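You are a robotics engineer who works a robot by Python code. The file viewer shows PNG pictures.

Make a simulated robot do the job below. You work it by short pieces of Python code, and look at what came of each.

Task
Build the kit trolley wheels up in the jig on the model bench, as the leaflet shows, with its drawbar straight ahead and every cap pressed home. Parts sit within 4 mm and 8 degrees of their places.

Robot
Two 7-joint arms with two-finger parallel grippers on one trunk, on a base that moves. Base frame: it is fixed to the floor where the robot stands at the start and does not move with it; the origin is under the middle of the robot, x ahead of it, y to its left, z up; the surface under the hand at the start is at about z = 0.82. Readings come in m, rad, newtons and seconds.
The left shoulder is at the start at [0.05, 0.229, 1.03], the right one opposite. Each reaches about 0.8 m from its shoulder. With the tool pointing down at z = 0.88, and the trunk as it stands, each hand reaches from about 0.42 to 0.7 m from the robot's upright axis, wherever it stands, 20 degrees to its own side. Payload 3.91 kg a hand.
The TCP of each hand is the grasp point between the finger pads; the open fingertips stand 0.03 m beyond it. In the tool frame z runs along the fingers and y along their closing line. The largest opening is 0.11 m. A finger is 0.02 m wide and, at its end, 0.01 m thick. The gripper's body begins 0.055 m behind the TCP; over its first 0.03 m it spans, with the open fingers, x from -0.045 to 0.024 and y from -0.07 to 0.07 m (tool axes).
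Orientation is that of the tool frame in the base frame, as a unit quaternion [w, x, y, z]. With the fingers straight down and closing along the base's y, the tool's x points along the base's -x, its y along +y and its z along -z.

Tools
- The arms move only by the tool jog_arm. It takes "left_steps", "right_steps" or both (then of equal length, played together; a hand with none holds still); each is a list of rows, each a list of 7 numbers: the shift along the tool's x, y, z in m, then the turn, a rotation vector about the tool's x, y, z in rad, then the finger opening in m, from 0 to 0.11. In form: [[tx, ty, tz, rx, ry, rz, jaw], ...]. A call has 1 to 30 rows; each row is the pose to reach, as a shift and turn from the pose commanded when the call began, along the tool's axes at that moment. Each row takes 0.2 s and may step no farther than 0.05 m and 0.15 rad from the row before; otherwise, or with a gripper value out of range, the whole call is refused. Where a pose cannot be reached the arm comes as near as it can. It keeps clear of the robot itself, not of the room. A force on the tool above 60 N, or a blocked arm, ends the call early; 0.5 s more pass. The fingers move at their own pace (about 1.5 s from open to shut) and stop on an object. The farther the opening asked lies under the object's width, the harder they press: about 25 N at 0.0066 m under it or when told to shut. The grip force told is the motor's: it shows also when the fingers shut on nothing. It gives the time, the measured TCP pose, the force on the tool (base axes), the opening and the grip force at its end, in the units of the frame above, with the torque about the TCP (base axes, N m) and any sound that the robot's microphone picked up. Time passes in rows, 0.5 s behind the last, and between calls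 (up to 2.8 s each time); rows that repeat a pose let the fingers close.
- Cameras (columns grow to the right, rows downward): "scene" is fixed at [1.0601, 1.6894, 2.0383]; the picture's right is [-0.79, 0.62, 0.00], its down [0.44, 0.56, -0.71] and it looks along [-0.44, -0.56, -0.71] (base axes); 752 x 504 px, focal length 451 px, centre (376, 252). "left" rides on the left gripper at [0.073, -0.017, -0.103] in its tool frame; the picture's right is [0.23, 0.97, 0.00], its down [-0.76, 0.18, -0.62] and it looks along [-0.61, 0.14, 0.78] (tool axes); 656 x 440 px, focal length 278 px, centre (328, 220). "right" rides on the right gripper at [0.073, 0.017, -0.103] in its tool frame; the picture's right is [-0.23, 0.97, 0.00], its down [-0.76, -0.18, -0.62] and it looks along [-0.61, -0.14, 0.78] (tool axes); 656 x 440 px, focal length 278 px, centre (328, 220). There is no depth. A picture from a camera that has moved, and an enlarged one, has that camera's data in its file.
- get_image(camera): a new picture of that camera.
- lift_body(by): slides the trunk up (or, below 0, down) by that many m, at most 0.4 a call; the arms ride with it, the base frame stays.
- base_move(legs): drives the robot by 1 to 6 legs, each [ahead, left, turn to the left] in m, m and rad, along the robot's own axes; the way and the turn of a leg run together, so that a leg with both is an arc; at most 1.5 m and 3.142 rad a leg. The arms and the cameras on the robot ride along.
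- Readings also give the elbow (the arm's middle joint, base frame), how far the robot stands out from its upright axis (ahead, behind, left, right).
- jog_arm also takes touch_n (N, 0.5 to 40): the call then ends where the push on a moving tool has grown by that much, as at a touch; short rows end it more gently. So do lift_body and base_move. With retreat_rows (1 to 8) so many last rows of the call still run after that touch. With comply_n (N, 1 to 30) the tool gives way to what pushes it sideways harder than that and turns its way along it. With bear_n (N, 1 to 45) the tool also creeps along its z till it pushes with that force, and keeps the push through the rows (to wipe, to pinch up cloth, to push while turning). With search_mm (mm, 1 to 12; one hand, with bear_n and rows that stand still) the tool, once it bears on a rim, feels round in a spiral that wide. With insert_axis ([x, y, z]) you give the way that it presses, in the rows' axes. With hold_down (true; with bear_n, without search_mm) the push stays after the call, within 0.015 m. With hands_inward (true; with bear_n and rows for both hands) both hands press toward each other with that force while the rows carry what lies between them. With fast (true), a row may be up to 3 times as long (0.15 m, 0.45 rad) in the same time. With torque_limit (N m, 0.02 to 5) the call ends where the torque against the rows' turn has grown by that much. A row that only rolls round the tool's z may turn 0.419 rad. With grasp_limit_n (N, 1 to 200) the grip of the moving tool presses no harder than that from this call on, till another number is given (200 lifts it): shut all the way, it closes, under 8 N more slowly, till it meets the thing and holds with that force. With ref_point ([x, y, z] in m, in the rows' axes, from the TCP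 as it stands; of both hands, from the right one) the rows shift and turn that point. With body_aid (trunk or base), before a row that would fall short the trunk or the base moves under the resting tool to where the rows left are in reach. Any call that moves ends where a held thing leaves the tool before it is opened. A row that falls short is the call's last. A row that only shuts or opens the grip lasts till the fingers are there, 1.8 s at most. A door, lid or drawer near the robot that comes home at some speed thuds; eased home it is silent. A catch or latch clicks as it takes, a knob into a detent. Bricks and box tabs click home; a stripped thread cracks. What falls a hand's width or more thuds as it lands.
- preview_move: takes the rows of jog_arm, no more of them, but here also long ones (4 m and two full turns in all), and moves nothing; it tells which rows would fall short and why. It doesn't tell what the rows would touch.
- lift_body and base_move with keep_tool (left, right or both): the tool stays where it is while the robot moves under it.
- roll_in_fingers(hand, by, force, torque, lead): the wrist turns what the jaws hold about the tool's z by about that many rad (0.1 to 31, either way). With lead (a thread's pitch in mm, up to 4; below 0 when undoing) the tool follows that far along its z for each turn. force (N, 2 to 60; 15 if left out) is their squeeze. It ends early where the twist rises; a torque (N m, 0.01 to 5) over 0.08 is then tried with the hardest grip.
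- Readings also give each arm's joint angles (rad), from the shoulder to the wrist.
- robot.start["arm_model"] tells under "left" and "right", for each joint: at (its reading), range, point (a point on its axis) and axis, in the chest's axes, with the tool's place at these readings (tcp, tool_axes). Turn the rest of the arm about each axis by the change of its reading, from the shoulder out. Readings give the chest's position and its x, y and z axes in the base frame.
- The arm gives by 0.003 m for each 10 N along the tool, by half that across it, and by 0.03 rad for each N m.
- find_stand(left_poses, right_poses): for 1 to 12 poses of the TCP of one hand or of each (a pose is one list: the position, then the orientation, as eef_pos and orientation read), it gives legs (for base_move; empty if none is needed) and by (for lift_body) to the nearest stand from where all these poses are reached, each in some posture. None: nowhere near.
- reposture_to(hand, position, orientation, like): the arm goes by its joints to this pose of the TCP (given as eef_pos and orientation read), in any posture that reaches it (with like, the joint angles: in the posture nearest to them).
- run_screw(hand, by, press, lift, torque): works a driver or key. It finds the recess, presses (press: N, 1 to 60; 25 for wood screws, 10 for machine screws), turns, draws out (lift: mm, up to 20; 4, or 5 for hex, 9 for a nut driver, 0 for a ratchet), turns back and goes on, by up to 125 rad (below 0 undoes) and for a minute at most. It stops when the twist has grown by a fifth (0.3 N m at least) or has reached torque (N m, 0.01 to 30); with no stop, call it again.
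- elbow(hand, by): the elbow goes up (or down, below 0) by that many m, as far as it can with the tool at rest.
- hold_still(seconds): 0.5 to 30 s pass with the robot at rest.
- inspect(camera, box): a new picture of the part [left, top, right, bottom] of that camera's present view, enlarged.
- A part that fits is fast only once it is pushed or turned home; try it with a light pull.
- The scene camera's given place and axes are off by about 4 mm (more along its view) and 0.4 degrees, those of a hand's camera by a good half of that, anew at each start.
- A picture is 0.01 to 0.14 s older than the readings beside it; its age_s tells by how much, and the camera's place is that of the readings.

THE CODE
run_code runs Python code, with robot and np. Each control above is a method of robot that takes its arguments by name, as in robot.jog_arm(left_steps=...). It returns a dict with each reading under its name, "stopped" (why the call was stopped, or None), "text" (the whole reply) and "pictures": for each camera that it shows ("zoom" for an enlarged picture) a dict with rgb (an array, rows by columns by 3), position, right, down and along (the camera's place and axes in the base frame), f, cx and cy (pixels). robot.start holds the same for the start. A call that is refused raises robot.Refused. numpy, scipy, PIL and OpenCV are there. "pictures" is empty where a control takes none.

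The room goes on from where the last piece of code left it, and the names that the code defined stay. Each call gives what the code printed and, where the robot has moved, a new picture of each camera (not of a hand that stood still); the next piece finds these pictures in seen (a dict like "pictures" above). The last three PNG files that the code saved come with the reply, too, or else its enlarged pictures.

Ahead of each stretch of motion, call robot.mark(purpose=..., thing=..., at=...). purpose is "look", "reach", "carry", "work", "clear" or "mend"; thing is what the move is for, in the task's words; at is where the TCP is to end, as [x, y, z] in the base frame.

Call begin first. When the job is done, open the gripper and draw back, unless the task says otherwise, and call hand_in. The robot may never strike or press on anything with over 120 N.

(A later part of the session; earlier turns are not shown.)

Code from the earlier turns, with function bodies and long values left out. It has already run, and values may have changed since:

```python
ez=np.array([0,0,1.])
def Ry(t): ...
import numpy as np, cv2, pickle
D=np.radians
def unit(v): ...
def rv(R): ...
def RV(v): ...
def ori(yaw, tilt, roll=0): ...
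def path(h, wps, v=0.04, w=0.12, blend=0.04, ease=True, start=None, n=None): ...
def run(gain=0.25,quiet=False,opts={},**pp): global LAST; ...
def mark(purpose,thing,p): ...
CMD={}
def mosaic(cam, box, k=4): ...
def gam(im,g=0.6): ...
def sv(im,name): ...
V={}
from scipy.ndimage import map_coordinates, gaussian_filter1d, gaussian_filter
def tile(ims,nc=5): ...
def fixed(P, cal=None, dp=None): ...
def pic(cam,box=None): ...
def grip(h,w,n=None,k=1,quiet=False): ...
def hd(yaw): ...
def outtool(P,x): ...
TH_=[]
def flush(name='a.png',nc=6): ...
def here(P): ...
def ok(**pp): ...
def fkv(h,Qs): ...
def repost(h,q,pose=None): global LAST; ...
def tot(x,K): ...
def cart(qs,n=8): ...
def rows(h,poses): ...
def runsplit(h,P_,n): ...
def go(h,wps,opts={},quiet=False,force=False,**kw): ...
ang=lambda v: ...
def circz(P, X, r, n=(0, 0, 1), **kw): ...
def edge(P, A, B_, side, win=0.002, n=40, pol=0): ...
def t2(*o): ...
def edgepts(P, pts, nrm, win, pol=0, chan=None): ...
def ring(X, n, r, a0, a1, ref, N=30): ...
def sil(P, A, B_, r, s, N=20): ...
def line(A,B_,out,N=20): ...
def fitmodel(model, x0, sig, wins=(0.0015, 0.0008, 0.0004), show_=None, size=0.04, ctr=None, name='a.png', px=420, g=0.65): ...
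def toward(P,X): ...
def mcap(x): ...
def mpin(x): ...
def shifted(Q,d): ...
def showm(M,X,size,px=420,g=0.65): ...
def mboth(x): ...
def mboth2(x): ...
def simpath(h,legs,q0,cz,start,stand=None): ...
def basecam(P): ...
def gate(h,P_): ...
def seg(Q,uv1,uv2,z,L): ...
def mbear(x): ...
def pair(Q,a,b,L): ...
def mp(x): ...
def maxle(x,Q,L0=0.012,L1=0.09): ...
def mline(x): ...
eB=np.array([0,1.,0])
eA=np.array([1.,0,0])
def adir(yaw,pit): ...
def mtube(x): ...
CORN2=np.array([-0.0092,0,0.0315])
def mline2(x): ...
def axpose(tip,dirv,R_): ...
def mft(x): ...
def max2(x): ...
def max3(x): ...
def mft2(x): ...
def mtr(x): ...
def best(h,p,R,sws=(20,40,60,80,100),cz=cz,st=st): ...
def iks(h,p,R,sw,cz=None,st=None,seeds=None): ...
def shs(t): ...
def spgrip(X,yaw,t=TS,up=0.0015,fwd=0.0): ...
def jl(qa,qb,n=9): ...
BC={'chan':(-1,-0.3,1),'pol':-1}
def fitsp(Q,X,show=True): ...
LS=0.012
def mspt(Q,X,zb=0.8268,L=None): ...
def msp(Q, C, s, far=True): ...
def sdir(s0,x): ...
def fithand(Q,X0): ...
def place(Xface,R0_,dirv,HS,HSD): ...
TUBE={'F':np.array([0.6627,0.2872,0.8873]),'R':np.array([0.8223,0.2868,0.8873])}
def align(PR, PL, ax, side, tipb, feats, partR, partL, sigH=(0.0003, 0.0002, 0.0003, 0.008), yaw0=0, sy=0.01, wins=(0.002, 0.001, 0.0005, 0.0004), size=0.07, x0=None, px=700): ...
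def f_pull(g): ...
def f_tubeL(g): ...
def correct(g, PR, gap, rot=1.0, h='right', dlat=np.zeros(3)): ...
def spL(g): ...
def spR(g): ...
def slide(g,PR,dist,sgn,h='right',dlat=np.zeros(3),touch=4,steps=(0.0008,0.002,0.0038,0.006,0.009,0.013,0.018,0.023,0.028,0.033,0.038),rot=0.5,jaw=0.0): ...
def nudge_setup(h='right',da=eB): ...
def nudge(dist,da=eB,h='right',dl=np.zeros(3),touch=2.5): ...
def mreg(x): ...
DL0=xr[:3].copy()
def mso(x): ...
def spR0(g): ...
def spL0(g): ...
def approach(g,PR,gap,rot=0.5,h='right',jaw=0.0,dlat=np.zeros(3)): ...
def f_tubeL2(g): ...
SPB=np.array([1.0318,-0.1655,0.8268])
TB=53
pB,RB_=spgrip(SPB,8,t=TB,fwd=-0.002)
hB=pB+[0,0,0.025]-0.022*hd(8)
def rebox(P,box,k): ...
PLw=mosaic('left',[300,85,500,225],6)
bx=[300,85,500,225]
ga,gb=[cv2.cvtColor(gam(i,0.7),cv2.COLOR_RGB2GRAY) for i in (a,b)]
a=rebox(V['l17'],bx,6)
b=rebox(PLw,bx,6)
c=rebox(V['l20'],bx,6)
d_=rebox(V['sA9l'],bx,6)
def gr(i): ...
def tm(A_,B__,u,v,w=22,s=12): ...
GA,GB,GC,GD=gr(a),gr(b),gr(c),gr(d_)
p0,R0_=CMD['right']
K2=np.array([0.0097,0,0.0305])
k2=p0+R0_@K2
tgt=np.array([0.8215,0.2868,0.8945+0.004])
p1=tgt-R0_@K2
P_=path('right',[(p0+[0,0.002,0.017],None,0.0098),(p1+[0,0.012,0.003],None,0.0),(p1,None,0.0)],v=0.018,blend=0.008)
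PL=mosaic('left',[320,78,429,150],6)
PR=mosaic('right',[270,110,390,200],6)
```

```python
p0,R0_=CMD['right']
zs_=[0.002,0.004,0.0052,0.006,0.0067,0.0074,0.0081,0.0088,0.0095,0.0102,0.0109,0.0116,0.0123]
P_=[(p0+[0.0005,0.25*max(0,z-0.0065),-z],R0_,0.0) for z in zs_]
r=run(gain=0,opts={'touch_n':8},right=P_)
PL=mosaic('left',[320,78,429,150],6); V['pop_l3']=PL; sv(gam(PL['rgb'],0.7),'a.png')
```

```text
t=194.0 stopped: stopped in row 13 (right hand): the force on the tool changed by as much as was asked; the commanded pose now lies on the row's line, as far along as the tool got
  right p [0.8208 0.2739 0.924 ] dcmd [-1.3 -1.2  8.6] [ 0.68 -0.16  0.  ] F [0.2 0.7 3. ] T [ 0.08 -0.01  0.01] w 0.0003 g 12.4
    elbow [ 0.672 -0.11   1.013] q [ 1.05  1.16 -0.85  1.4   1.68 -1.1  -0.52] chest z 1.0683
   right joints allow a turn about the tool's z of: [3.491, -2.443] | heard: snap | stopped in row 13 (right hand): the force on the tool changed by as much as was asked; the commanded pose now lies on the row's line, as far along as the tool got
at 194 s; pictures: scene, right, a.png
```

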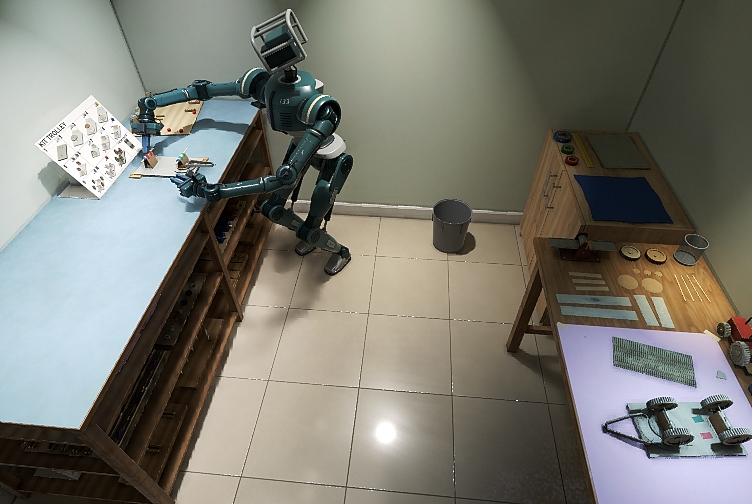

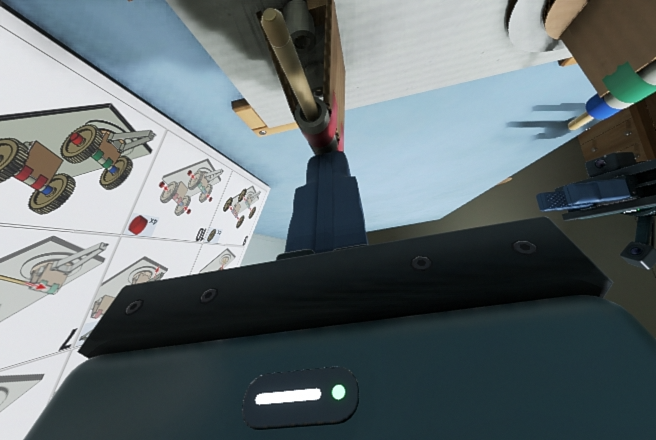

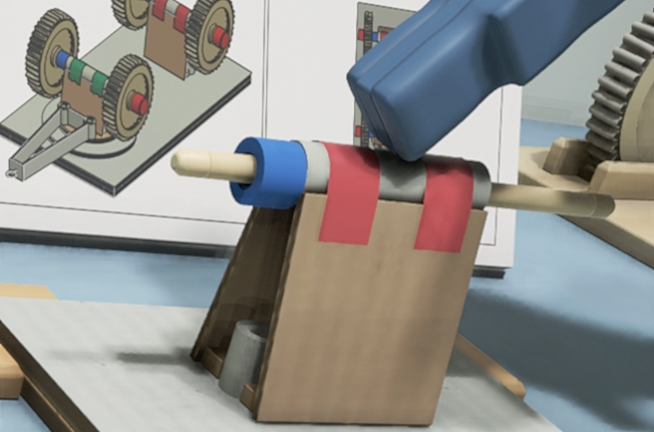

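```python
p0,R0_=CMD['right']
W=[(p0+[0,0,0.035],None,0.0),(np.array([0.885,0.06,0.962]),RV(0.5*rv(RB_@R0_.T))@R0_,0.026),(hB+[-0.02,0.015,0.025],RB_,0.026),(hB,RB_,0.026)]
P_=path('right',W,v=0.043,w=0.13,blend=0.025); good=ok(right=P_) and gate('right',P_); print(len(P_),good)
print(np.round([p+R@K2 for p,R,j in P_][:5],3))
if good:
    mark('reach','blue spacer',pB); r=run(gain=0,right=P_)
    PR=mosaic('right',[230,40,430,250],4); V['sB1']=PR; Q=here(PR); TH_.clear(); XB=fitsp(Q,SPB)
    sv(gam(PR['rgb'],0.7),'a.png')
```

```text
model right rows 21 elbow min b -0.291 min z 1.01 margin 0.56 err 0.0000 [ 0.95  1.91 -1.48  1.41  1.09 -0.3  -2.22]
21 True
[[0.821 0.287 0.909]
 [0.823 0.28  0.927]
 [0.832 0.255 0.929]
 [0.841 0.229 0.929]
 [0.85  0.202 0.929]]
t=198.6 stopped: None
  right p [ 0.9883 -0.1721  0.8845] dcmd [-0.3 -0.5  4.9] [-0.41  0.29  0.13] F [-0.1 -0.4 -0.3] T [ 0.01 -0.    0.03] w 0.0258 g 0.0
    elbow [ 0.58  -0.278  1.125] q [ 0.91  1.91 -1.44  1.4   1.15 -0.3  -2.28] chest z 1.0698
   right joints allow a turn about the tool's z of: [6.109, -4.189]
  fit [ 1.032  -0.1657] sd*1e3 [0.04 0.05] res [0.08 0.05 0.15]
at 199 s; pictures: scene, right, a.png
```

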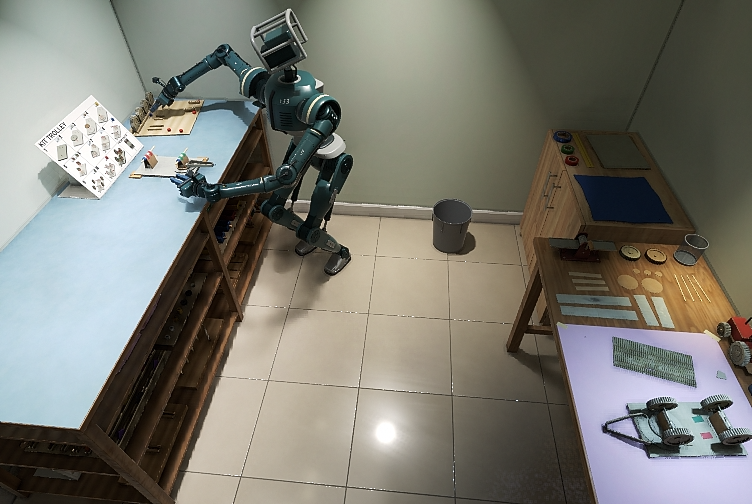

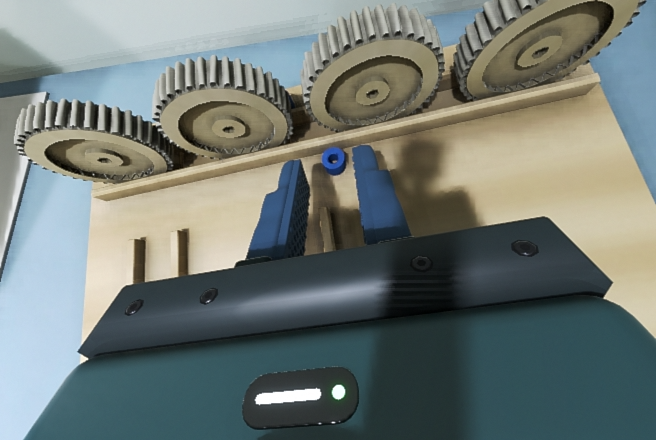

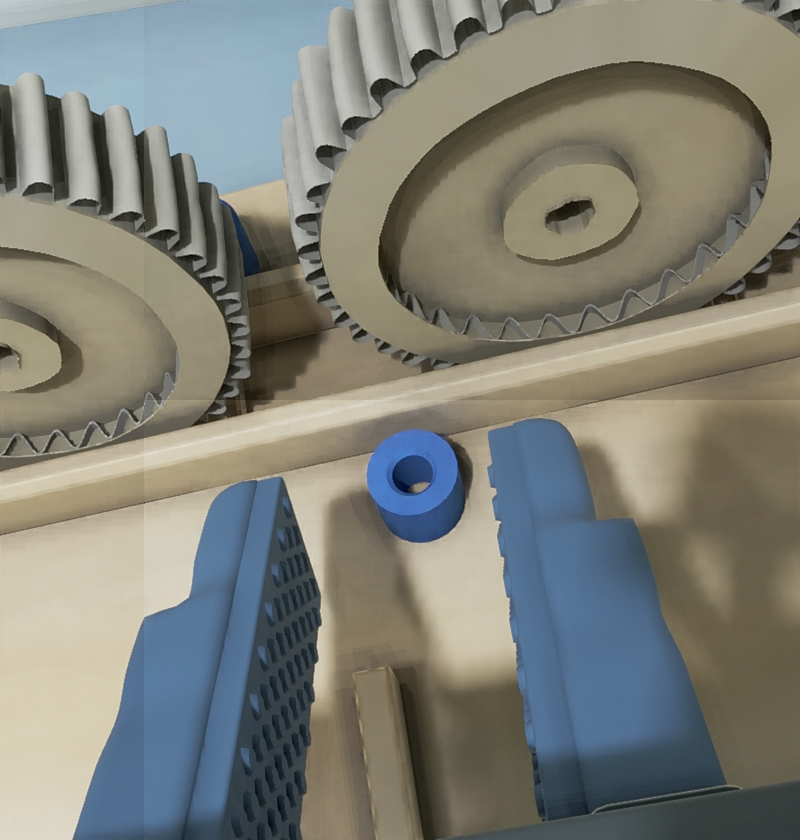

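```python
V['rackB']=mosaic('right',[0,0,656,210],4)
pB,RB_=spgrip(XB,8,t=TB,fwd=-0.002,up=0.002)
r=go('right',[(pB+[0,0,0.008]-0.004*hd(8),RB_,0.026),(pB,RB_,0.024)],v=0.016,blend=0.006)
PR=mosaic('right',[280,130,390,230],6); V['sB2']=PR; Q=fixed(PR); TH_.clear()
x=fitmodel(lambda x:mspt(Q,x,zb=x[2]),XB,[0.003,0.003,0.002],wins=(0.002,0.001,0.0004)); showm(mspt(Q,x,zb=x[2]),x+[0,0,0.006],0.05,600); flush()
cn=outtool(Q,CORN2); e=np.array([(cn-x)@hd(8),(cn-x)@hd(98),(cn-x)[2]]); print('corner rel spacer',np.round(e*1000,1))
```

```text
t=200.2 stopped: None
  right p [ 1.0119 -0.1681  0.8551] dcmd [ 1.3  0.6 -0. ] [-0.47 -0.3  -0.01] F [-0.3  0.5  0.1] T [ 0.01 -0.02  0.01] w 0.0241 g 0.0
    elbow [ 0.602 -0.259  1.102] q [ 0.89  1.8  -1.48  1.26  1.14 -0.23 -2.26] chest z 1.0698
   right joints allow a turn about the tool's z of: [6.109, -4.189]
  fit [ 1.0307 -0.1643  0.8272] sd*1e3 [0.17 0.08 0.42] res [0.06 0.01 0.09]
corner rel spacer [-0.6  0.2  1.8]
at 200 s; pictures: scene, right, a.png
```

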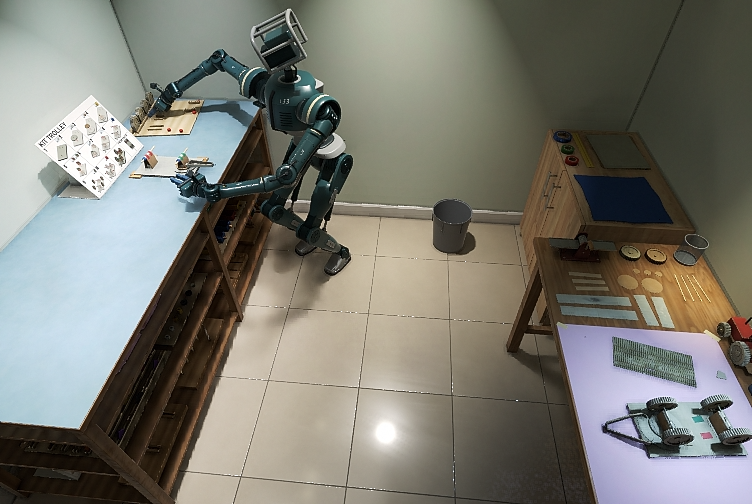

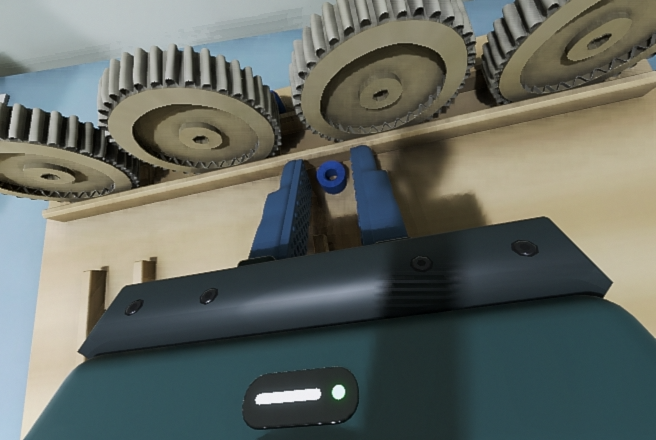

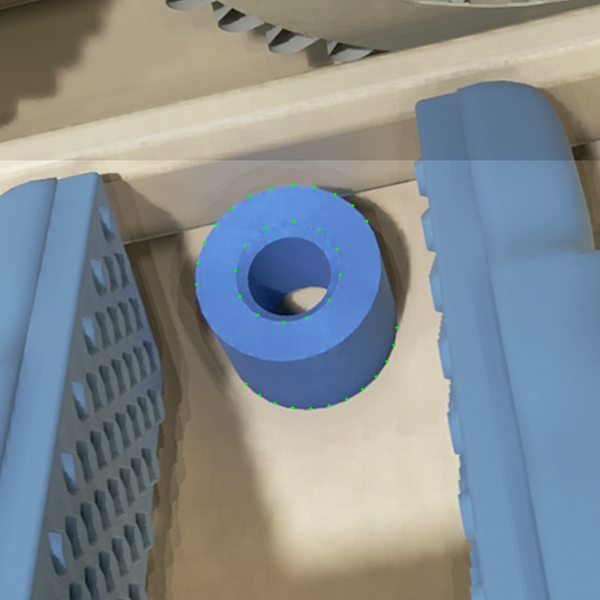

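```python
r=grip('right',0.0,15)
PR=mosaic('right',[280,130,390,230],6); V['sB3']=PR; Q=here(PR); TH_.clear()
HS,HSD=fithand(Q,np.r_[x[:2],0.8268]); print(HS,HSD); flush()
HSD=RV([0,0.008,0])@HSD
for rho in (0,-12):
    pf,Rf=place([0.6627,0.2165-0.022,0.8872],Ry(-D(rho))@ori(-90,-(90-TB)),hd(89.7),HS,HSD)
    p0,R0_=CMD['right']
    W=[(p0+[-0.022,-0.002,0.04],None),(np.array([0.82,0.03,0.94]),RV(0.55*rv(Rf@R0_.T))@R0_),(pf+[0.008,-0.025,0.02],Rf),(pf,Rf)]
    P_=path('right',W,v=0.042,w=0.13,blend=0.025); print(len(P_),ok(right=P_),gate('right',P_))
print(np.round([np.r_[p+R@HS,p+R@[0.073,0.017,-0.103]] for p,R,j in P_],3))
```

```text
t=201.2 stopped: None
  right p [ 1.0119 -0.1681  0.8551] dcmd [ 1.3  0.6 -0. ] [-0.47 -0.3  -0.01] F [0.7 0.5 0.5] T [ 0.01 -0.01  0.  ] w 0.0142 g 14.4
    elbow [ 0.602 -0.259  1.102] q [ 0.89  1.8  -1.48  1.26  1.14 -0.23 -2.26] chest z 1.0698
   right joints allow a turn about the tool's z of: [6.109, -4.189]
  fit [ 1.0309 -0.1638  0.8388 -0.0151  0.0001] sd*1e3 [ 0.18  0.09  0.34 10.51  3.88] res [0.07 0.12 0.02]
[-0.00084336 -0.00012976  0.02626613] [-0.80920739 -0.00877551  0.58745757]
  model right rows 21 elbow min b -0.286 min z 1.08 margin 0.31 err 0.0000 [ 1.03  1.64 -1.08  2.2   1.61 -0.87 -0.07]
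21 True True
  model right rows 22 elbow min b -0.284 min z 1.08 margin 0.44 err 0.0000 [ 1.    1.62 -1.06  2.07  1.9  -0.91 -0.22]
22 True True
[[ 1.024 -0.164  0.851  0.968 -0.188  0.987]
 [ 1.01  -0.163  0.872  0.955 -0.187  1.009]
 [ 0.992 -0.148  0.882  0.944 -0.175  1.021]
 [ 0.974 -0.128  0.885  0.935 -0.16   1.026]
 [ 0.956 -0.109  0.888  0.925 -0.146  1.03 ]
 [ 0.937 -0.089  0.891  0.915 -0.132  1.033]
 [ 0.919 -0.069  0.895  0.904 -0.118  1.035]
 [ 0.9   -0.049  0.898  0.892 -0.105  1.037]
 [ 0.881 -0.029  0.902  0.88  -0.092  1.038]
 [ 0.863 -0.008  0.906  0.866 -0.079  1.038]
 [ 0.844  0.013  0.91   0.852 -0.066  1.037]
 [ 0.826  0.033  0.913  0.837 -0.054  1.035]
 [ 0.806  0.05   0.913  0.82  -0.044  1.029]
 [ 0.787  0.066  0.912  0.802 -0.035  1.021]
 [ 0.768  0.083  0.911  0.782 -0.026  1.013]
 [ 0.749  0.099  0.91   0.762 -0.016  1.004]
 [ 0.73   0.116  0.909  0.741 -0.006  0.996]
 [ 0.712  0.132  0.908  0.719  0.005  0.987]
 [ 0.693  0.149  0.908  0.696  0.017  0.979]
 [ 0.676  0.166  0.906  0.674  0.031  0.97 ]
 [ 0.666  0.184  0.895  0.662  0.048  0.958]
 [ 0.663  0.194  0.887  0.659  0.058  0.949]]
at 201 s; pictures: scene, right, a.png
```

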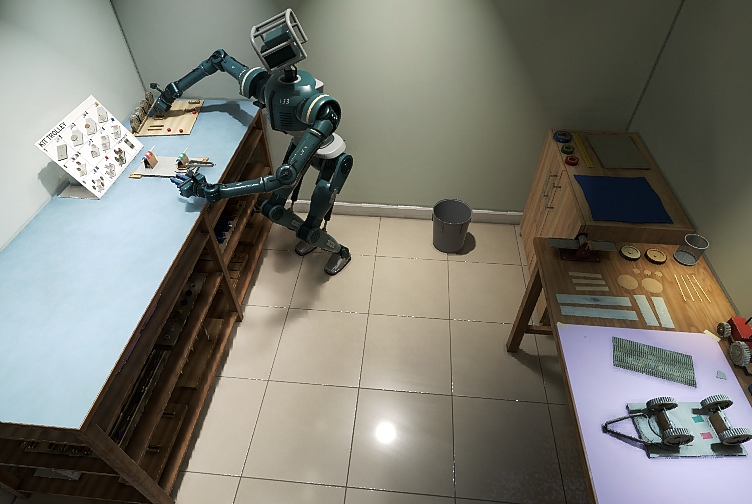

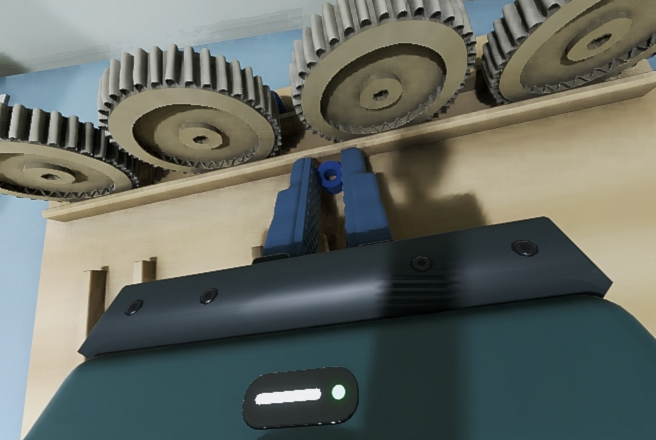

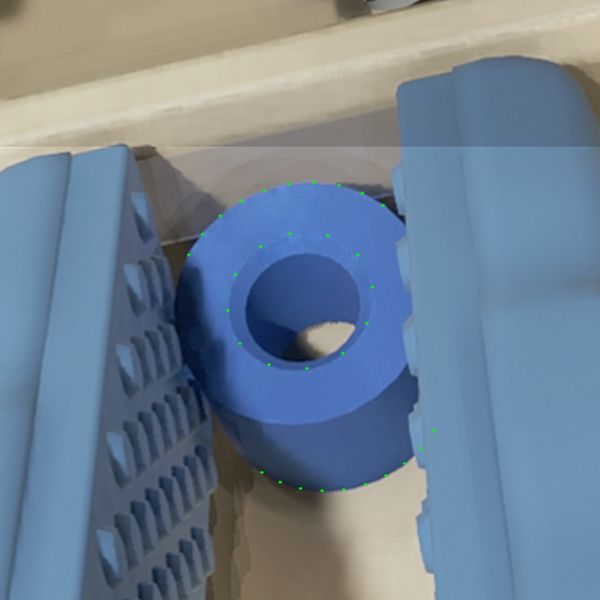

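```python
HSD[1]=0; HSD=unit(HSD)
pf,Rf=place([0.6627,0.2165-0.022,0.8872],ori(-90,-(90-TB)),hd(89.7),HS,HSD)
p0,R0_=CMD['right']
W=[(p0+[-0.022,-0.002,0.04],None),(np.array([0.82,0.03,0.94]),RV(0.55*rv(Rf@R0_.T))@R0_),(pf+[0.008,-0.025,0.02],Rf),(pf,Rf)]
P_=path('right',W,v=0.042,w=0.13,blend=0.025)
mark('carry','blue spacer',pf+0.052*eB); r=run(gain=0,right=P_)
PL=mosaic('left',[430,135,539,200],6); V['sB4l']=PL
PR=mosaic('right',[270,120,400,260],6); V['sB4']=PR
sv(tile([gam(PR['rgb'],0.7),gam(PL['rgb'],0.7)],2),'a.png')
```

```text
t=205.9 stopped: None
  right p [0.6654 0.1791 0.9106] dcmd [2.9 0.9 2.8] [ 0.4   0.09 -0.23] F [ 0.4  0.1 -0.9] T [0.01 0.02 0.  ] w 0.0142 g 14.5
    elbow [ 0.623 -0.233  1.079] q [ 1.03  1.65 -1.06  2.19  1.62 -0.88 -0.06] chest z 1.065
   right joints allow a turn about the tool's z of: [2.967, -2.793]
at 206 s; pictures: scene, right, a.png
```

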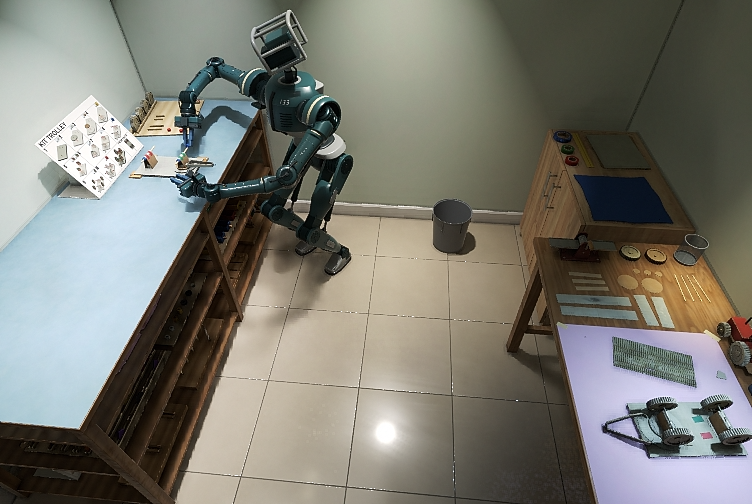

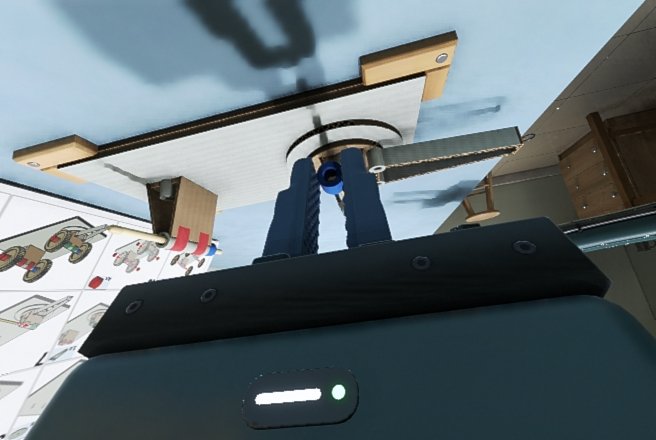

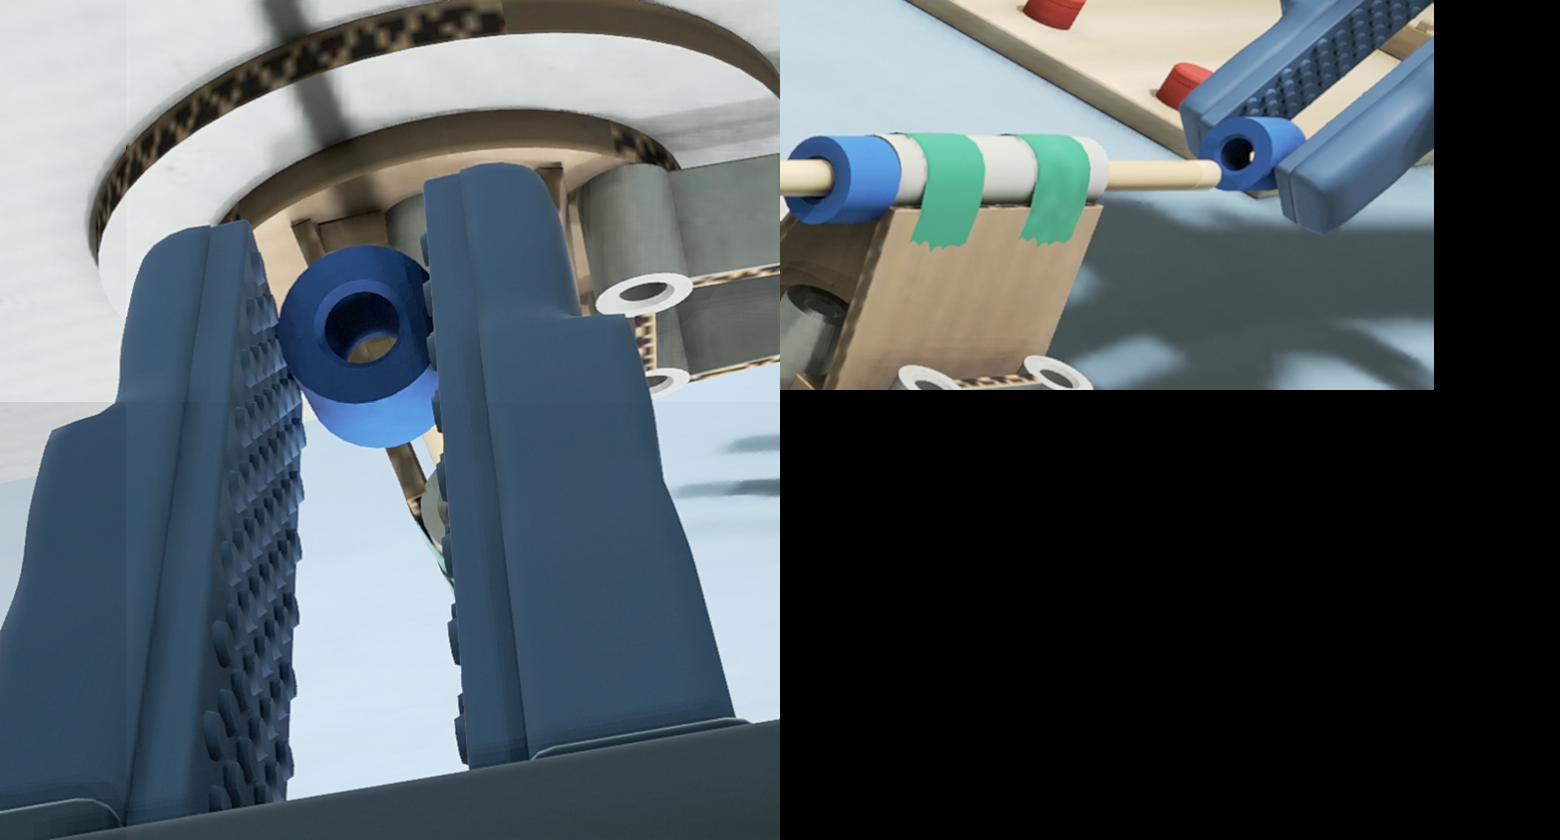

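```python
TUBE['F']=np.array([0.6627,0.2860,0.8873]); TUBE['R']=np.array([0.8223,0.2851,0.8873])
def f_push(g,r0=0.022,r1=0.034):
    QR,QL,E,d,tip,da,T=g['QR'],g['QL'],g['E'],g['d'],g['tip'],g['da'],g['T']; w=toward(QL,T)
    c=[sil(QR,tip+r0*da,tip+r1*da,0.003,s,10) for s in (1,-1)]; c=max(c,key=lambda c:c[1][0][0][0])
    M=[(QR,c,{}),(QR,ring(E,d,0.007,-35,35,eA,12),{})]
    M+=[(QL,sil(QL,tip+0.004*da,tip+0.028*da,0.003,s,16),{}) for s in (1,-1)]+[(QL,ring(tip+0.0025*da,da,0.003,-60,60,toward(QL,tip),10),{})]
    return M+f_tubeL(g)
def spRp(g):
    Q,C,s=g['QR'],g['C'],g['s']
    return [(Q,ring(C,s,0.0075,-55,30,-ez,14),BC),(Q,ring(C+LS*s,s,0.0075,-25,50,ez,20),BC),(Q,ring(C,s,0.0043,0,350,ez,24),{})]
def spLp(g):
    Q,C,s=g['QL'],g['C']+LS*g['s'],g['s']; w=toward(Q,C)
    return [(Q,ring(C,s,0.0075,-120,-70,w,10),{}),(Q,ring(C,s,0.0075,70,130,w,10),{}),(Q,ring(C,s,0.0043,0,350,w,24),{}),(Q,ring(C,s,0.0075,-50,10,w,10),{})]
TH_.clear()
g=align(PR,PL,'F',-1,0.2165,f_push,spRp,spLp,size=0.07,px=900,yaw0=-0.005,sy=0.008,wins=(0.002,0.001,0.0005,0.0004)); flush(nc=2)
```

```text
fit [-0.0013  0.0015  0.0018 -0.0003  0.0007  0.001  -0.0157  0.0016  0.0721  0.0002 -0.0001 -0.     -0.0001 -0.0035  0.0012] sd*1e3 [0.1  0.32 0.12 0.35 0.59 0.2  3.52 3.   0.17 0.11 0.12 0.06 0.23 5.88 3.89] res [0.05 0.26 0.08 0.05 0.1  0.04 0.27 0.06 0.04 0.02 0.06 0.11 0.16 0.3  0.13]
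  gap -17.25 mm  lateral a 1.77 z 3.74  axis err deg [-0.61  0.01 -0.08] tip b 0.2139 tube yaw -0.90
at 206 s; pictures: a.png
```

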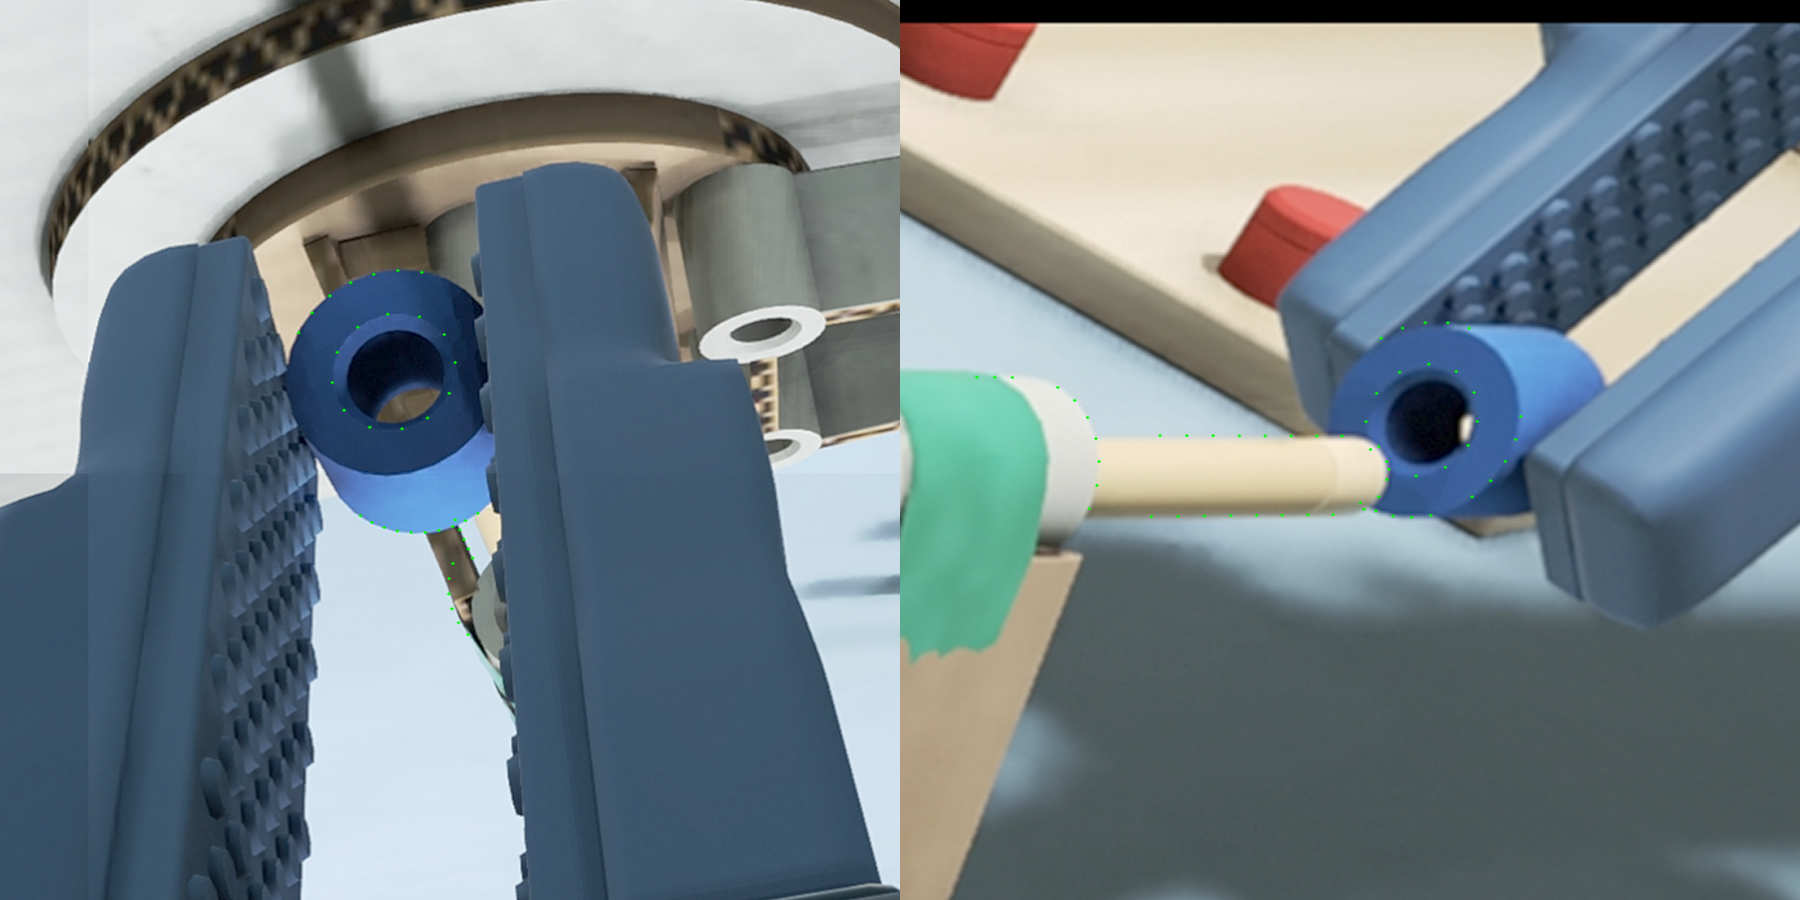

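```python
x0=g['x'].copy(); x0[0]+=0.0022; x0[1]+=0.001; x0[6]=-0.008; x0[3:6]=DL0
TH_.clear()
g=align(PR,PL,'F',-1,0.2145,lambda g:f_push(g,0.019,0.029),spRp,spLp,size=0.07,px=900,x0=x0,sy=0.008,wins=(0.0008,0.0006,0.0004,0.0004)); flush(nc=2)
```

```text
fit [ 0.0004  0.0054  0.001  -0.0003  0.0007  0.001  -0.0143 -0.0016  0.0719  0.0002 -0.0001 -0.      0.     -0.0072  0.0021] sd*1e3 [0.09 0.3  0.11 0.36 0.62 0.2  3.18 2.87 0.15 0.11 0.12 0.06 0.23 5.99 3.89] res [0.06 0.13 0.07 0.04 0.05 0.02 0.18 0.07 0.04 0.02 0.06 0.22 0.33 0.27 0.2 ]
  gap -13.41 mm  lateral a 3.62 z 2.83  axis err deg [-0.83  0.01 -0.15] tip b 0.2141 tube yaw -0.82
at 206 s; pictures: a.png
```

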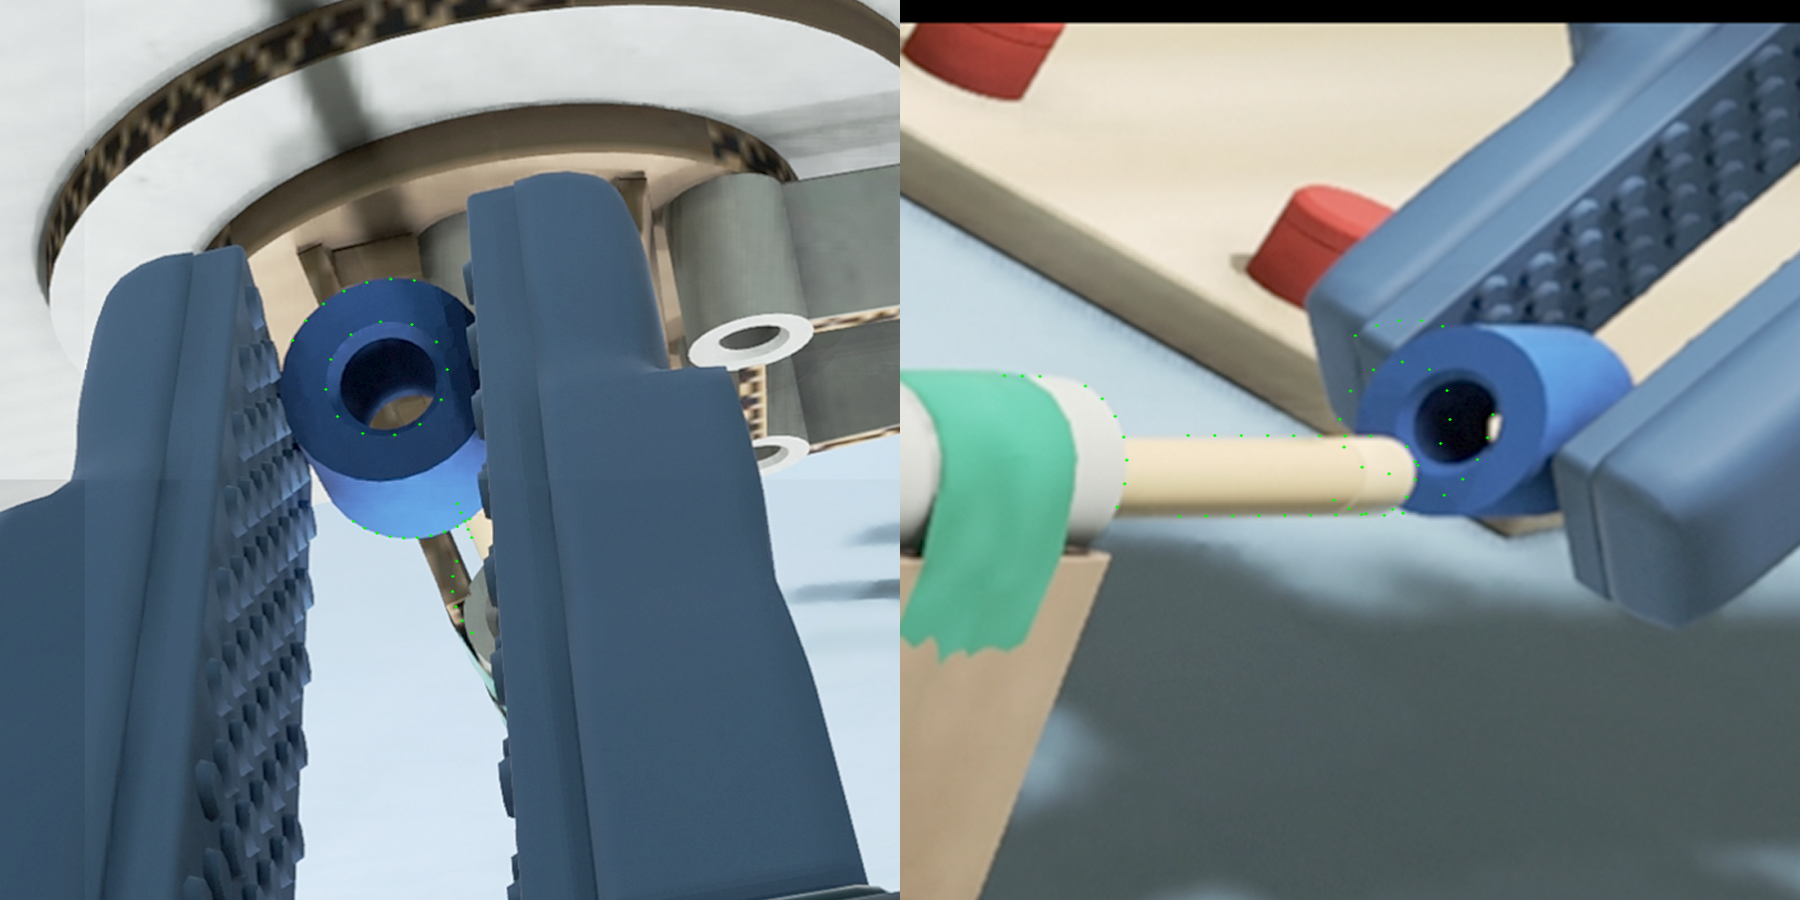

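```python
x0=g['x'].copy(); x0[0:3]=[0.0009,-0.0028,0.0007]; x0[6]=-0.008; x0[7]=0; x0[3:6]=[-0.0005,0.0004,0.001]; x0[13]=0
TH_.clear()
g=align(PR,PL,'F',-1,0.2145,lambda g:f_push(g,0.019,0.029),spRp,spLp,size=0.07,px=900,x0=x0,sy=0.008,wins=(0.0008,0.0006,0.0004,0.0004)); flush(nc=2)
```

```text
fit [ 0.0004 -0.0021  0.0008 -0.0002  0.0007  0.0009 -0.0102 -0.0037  0.0719  0.0001 -0.0001 -0.     -0.     -0.0041  0.0033] sd*1e3 [0.09 0.3  0.11 0.35 0.59 0.19 3.33 2.85 0.15 0.11 0.12 0.06 0.23 5.88 3.88] res [0.02 0.16 0.06 0.04 0.06 0.03 0.14 0.07 0.04 0.02 0.06 0.09 0.13 0.28 0.14]
  gap -20.91 mm  lateral a 3.58 z 2.69  axis err deg [-0.65  0.01  0.01] tip b 0.2141 tube yaw -0.58
at 206 s; pictures: a.png
```

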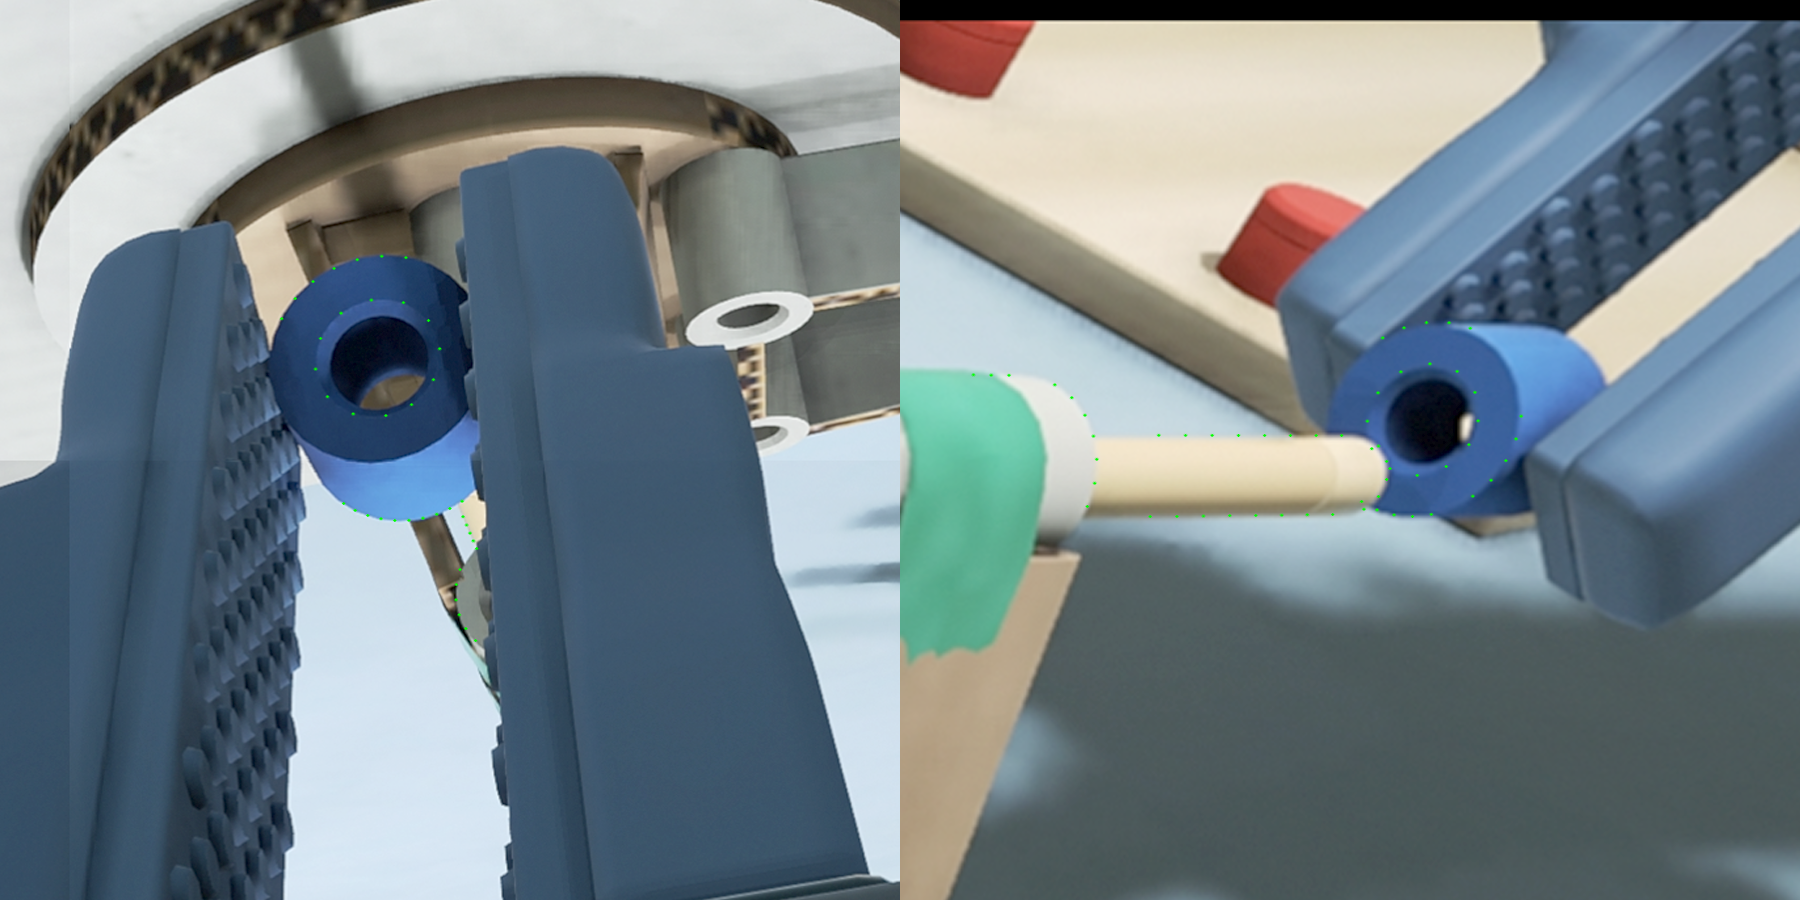

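```python
def guess(g,PR,gap,lat=np.zeros(3)):
    x0=g['x'].copy(); C=outtool(fixed(PR),HS+x0[10:13]); x0[0:3]=g['tip']+gap*g['da']+lat-C; return x0
r=approach(g,PR,-0.015)
PL=mosaic('left',[430,135,539,200],6); V['sB5l']=PL
PR=mosaic('right',[270,120,400,260],6); V['sB5']=PR
TH_.clear(); g0=g
g=align(PR,PL,'F',-1,0.2145,lambda g:f_push(g,0.016,0.028),spRp,spLp,size=0.06,px=850,x0=guess(g0,PR,-0.015),sy=0.004,wins=(0.0012,0.0008,0.0004,0.0004)); flush(nc=2)
```

```text
t=206.7 stopped: None
  right p [0.6611 0.1836 0.9051] dcmd [ 0.2 -1.2 -1.6] [-0.19 -0.02  0.02] F [-0.6  0.3 -0.3] T [-0.   -0.01 -0.01] w 0.0142 g 13.1
    elbow [ 0.634 -0.226  1.075] q [ 1.02  1.62 -1.06  2.19  1.59 -0.89 -0.03] chest z 1.065
   right joints allow a turn about the tool's z of: [2.967, -2.967]
  fit [-0.0009 -0.001   0.0023 -0.0003  0.0006  0.0009 -0.011  -0.0067  0.0719  0.0001 -0.     -0.     -0.0001 -0.0053  0.0041] sd*1e3 [0.09 0.32 0.13 0.34 0.58 0.19 2.55 2.62 0.15 0.12 0.12 0.06 0.23 5.84 3.89] res [0.07 0.19 0.04 0.14 0.03 0.04 0.13 0.03 0.04 0.03 0.07 0.04 0.18 0.26 0.1 ]
  gap -13.95 mm  lateral a 0.24 z -0.68  axis err deg [-0.15  0.   -0.22] tip b 0.2141 tube yaw -0.63
at 207 s; pictures: scene, right, a.png
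```

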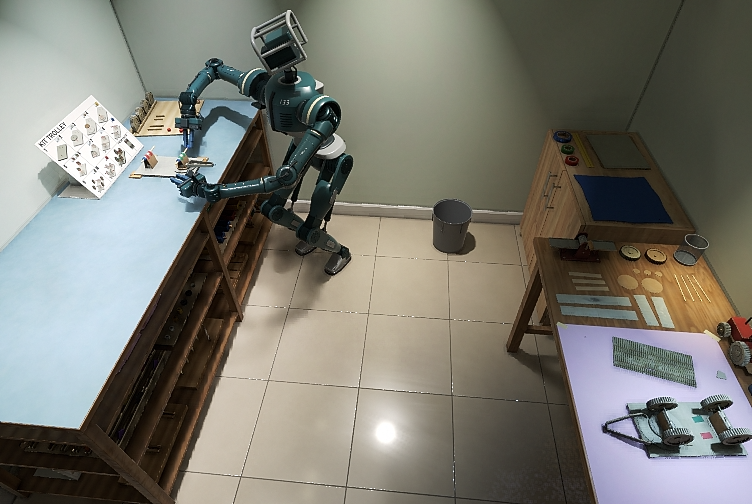

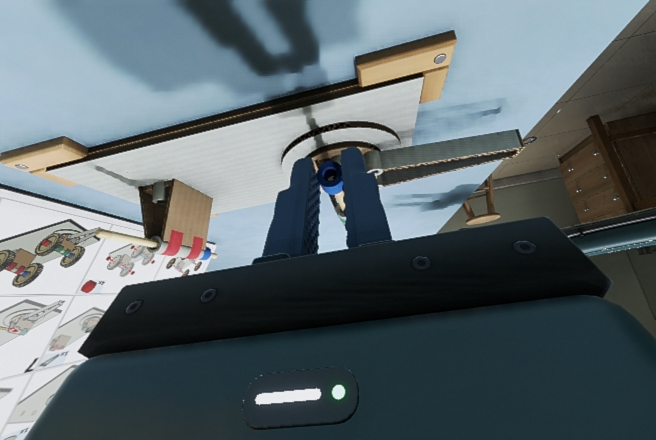

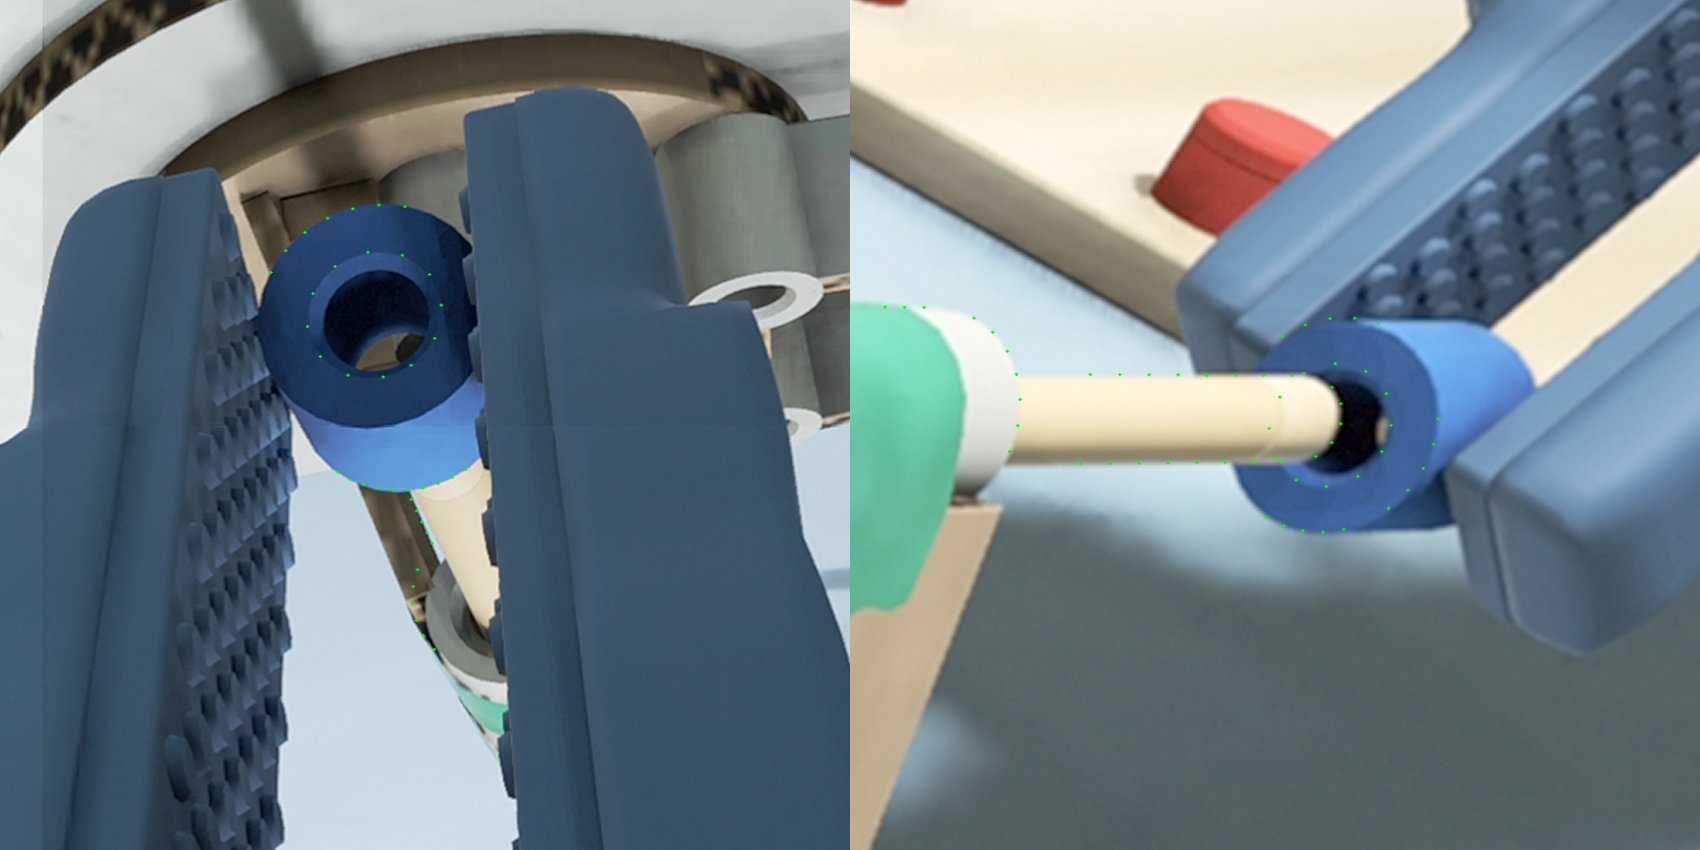

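```python
WC={'chan':(1,0,-1),'pol':-1}
def f_push(g,r0=0.022,r1=0.034):
    QR,QL,E,d,tip,da,T=g['QR'],g['QL'],g['E'],g['d'],g['tip'],g['da'],g['T']; w=toward(QL,T)
    c=[sil(QR,tip+r0*da,tip+r1*da,0.003,s,10) for s in (1,-1)]; c=max(c,key=lambda c:c[1][0][0][0])
    M=[(QR,c,WC),(QR,ring(E,d,0.007,-80,-25,eA,12),{'pol':1})]
    M+=[(QL,sil(QL,tip+0.004*da,tip+0.028*da,0.003,s,16),{}) for s in (1,-1)]+[(QL,ring(tip+0.0025*da,da,0.003,-60,60,toward(QL,tip),10),{})]
    return M+f_tubeL(g)
TH_.clear()
g=align(PR,PL,'F',-1,0.2145,lambda g:f_push(g,0.014,0.026),spRp,spLp,size=0.06,px=850,x0=guess(g0,PR,-0.0155,np.array([0.001,0,-0.0008])),sy=0.004,wins=(0.0008,0.0006,0.0004,0.0004)); flush(nc=2)
```

```text
fit [-0.0002 -0.0025  0.0016 -0.0004  0.0008  0.001  -0.0106 -0.0056  0.0721  0.0001  0.     -0.0001 -0.0002 -0.0065  0.0049] sd*1e3 [0.09 0.31 0.1  0.34 0.58 0.19 2.62 2.64 0.15 0.12 0.12 0.06 0.22 5.74 3.87] res [0.01 0.04 0.07 0.07 0.04 0.04 0.14 0.04 0.05 0.05 0.1  0.06 0.14 0.29 0.11]
  gap -15.49 mm  lateral a 0.88 z -1.24  axis err deg [-0.22  0.   -0.1 ] tip b 0.2139 tube yaw -0.61
at 207 s; pictures: a.png
```

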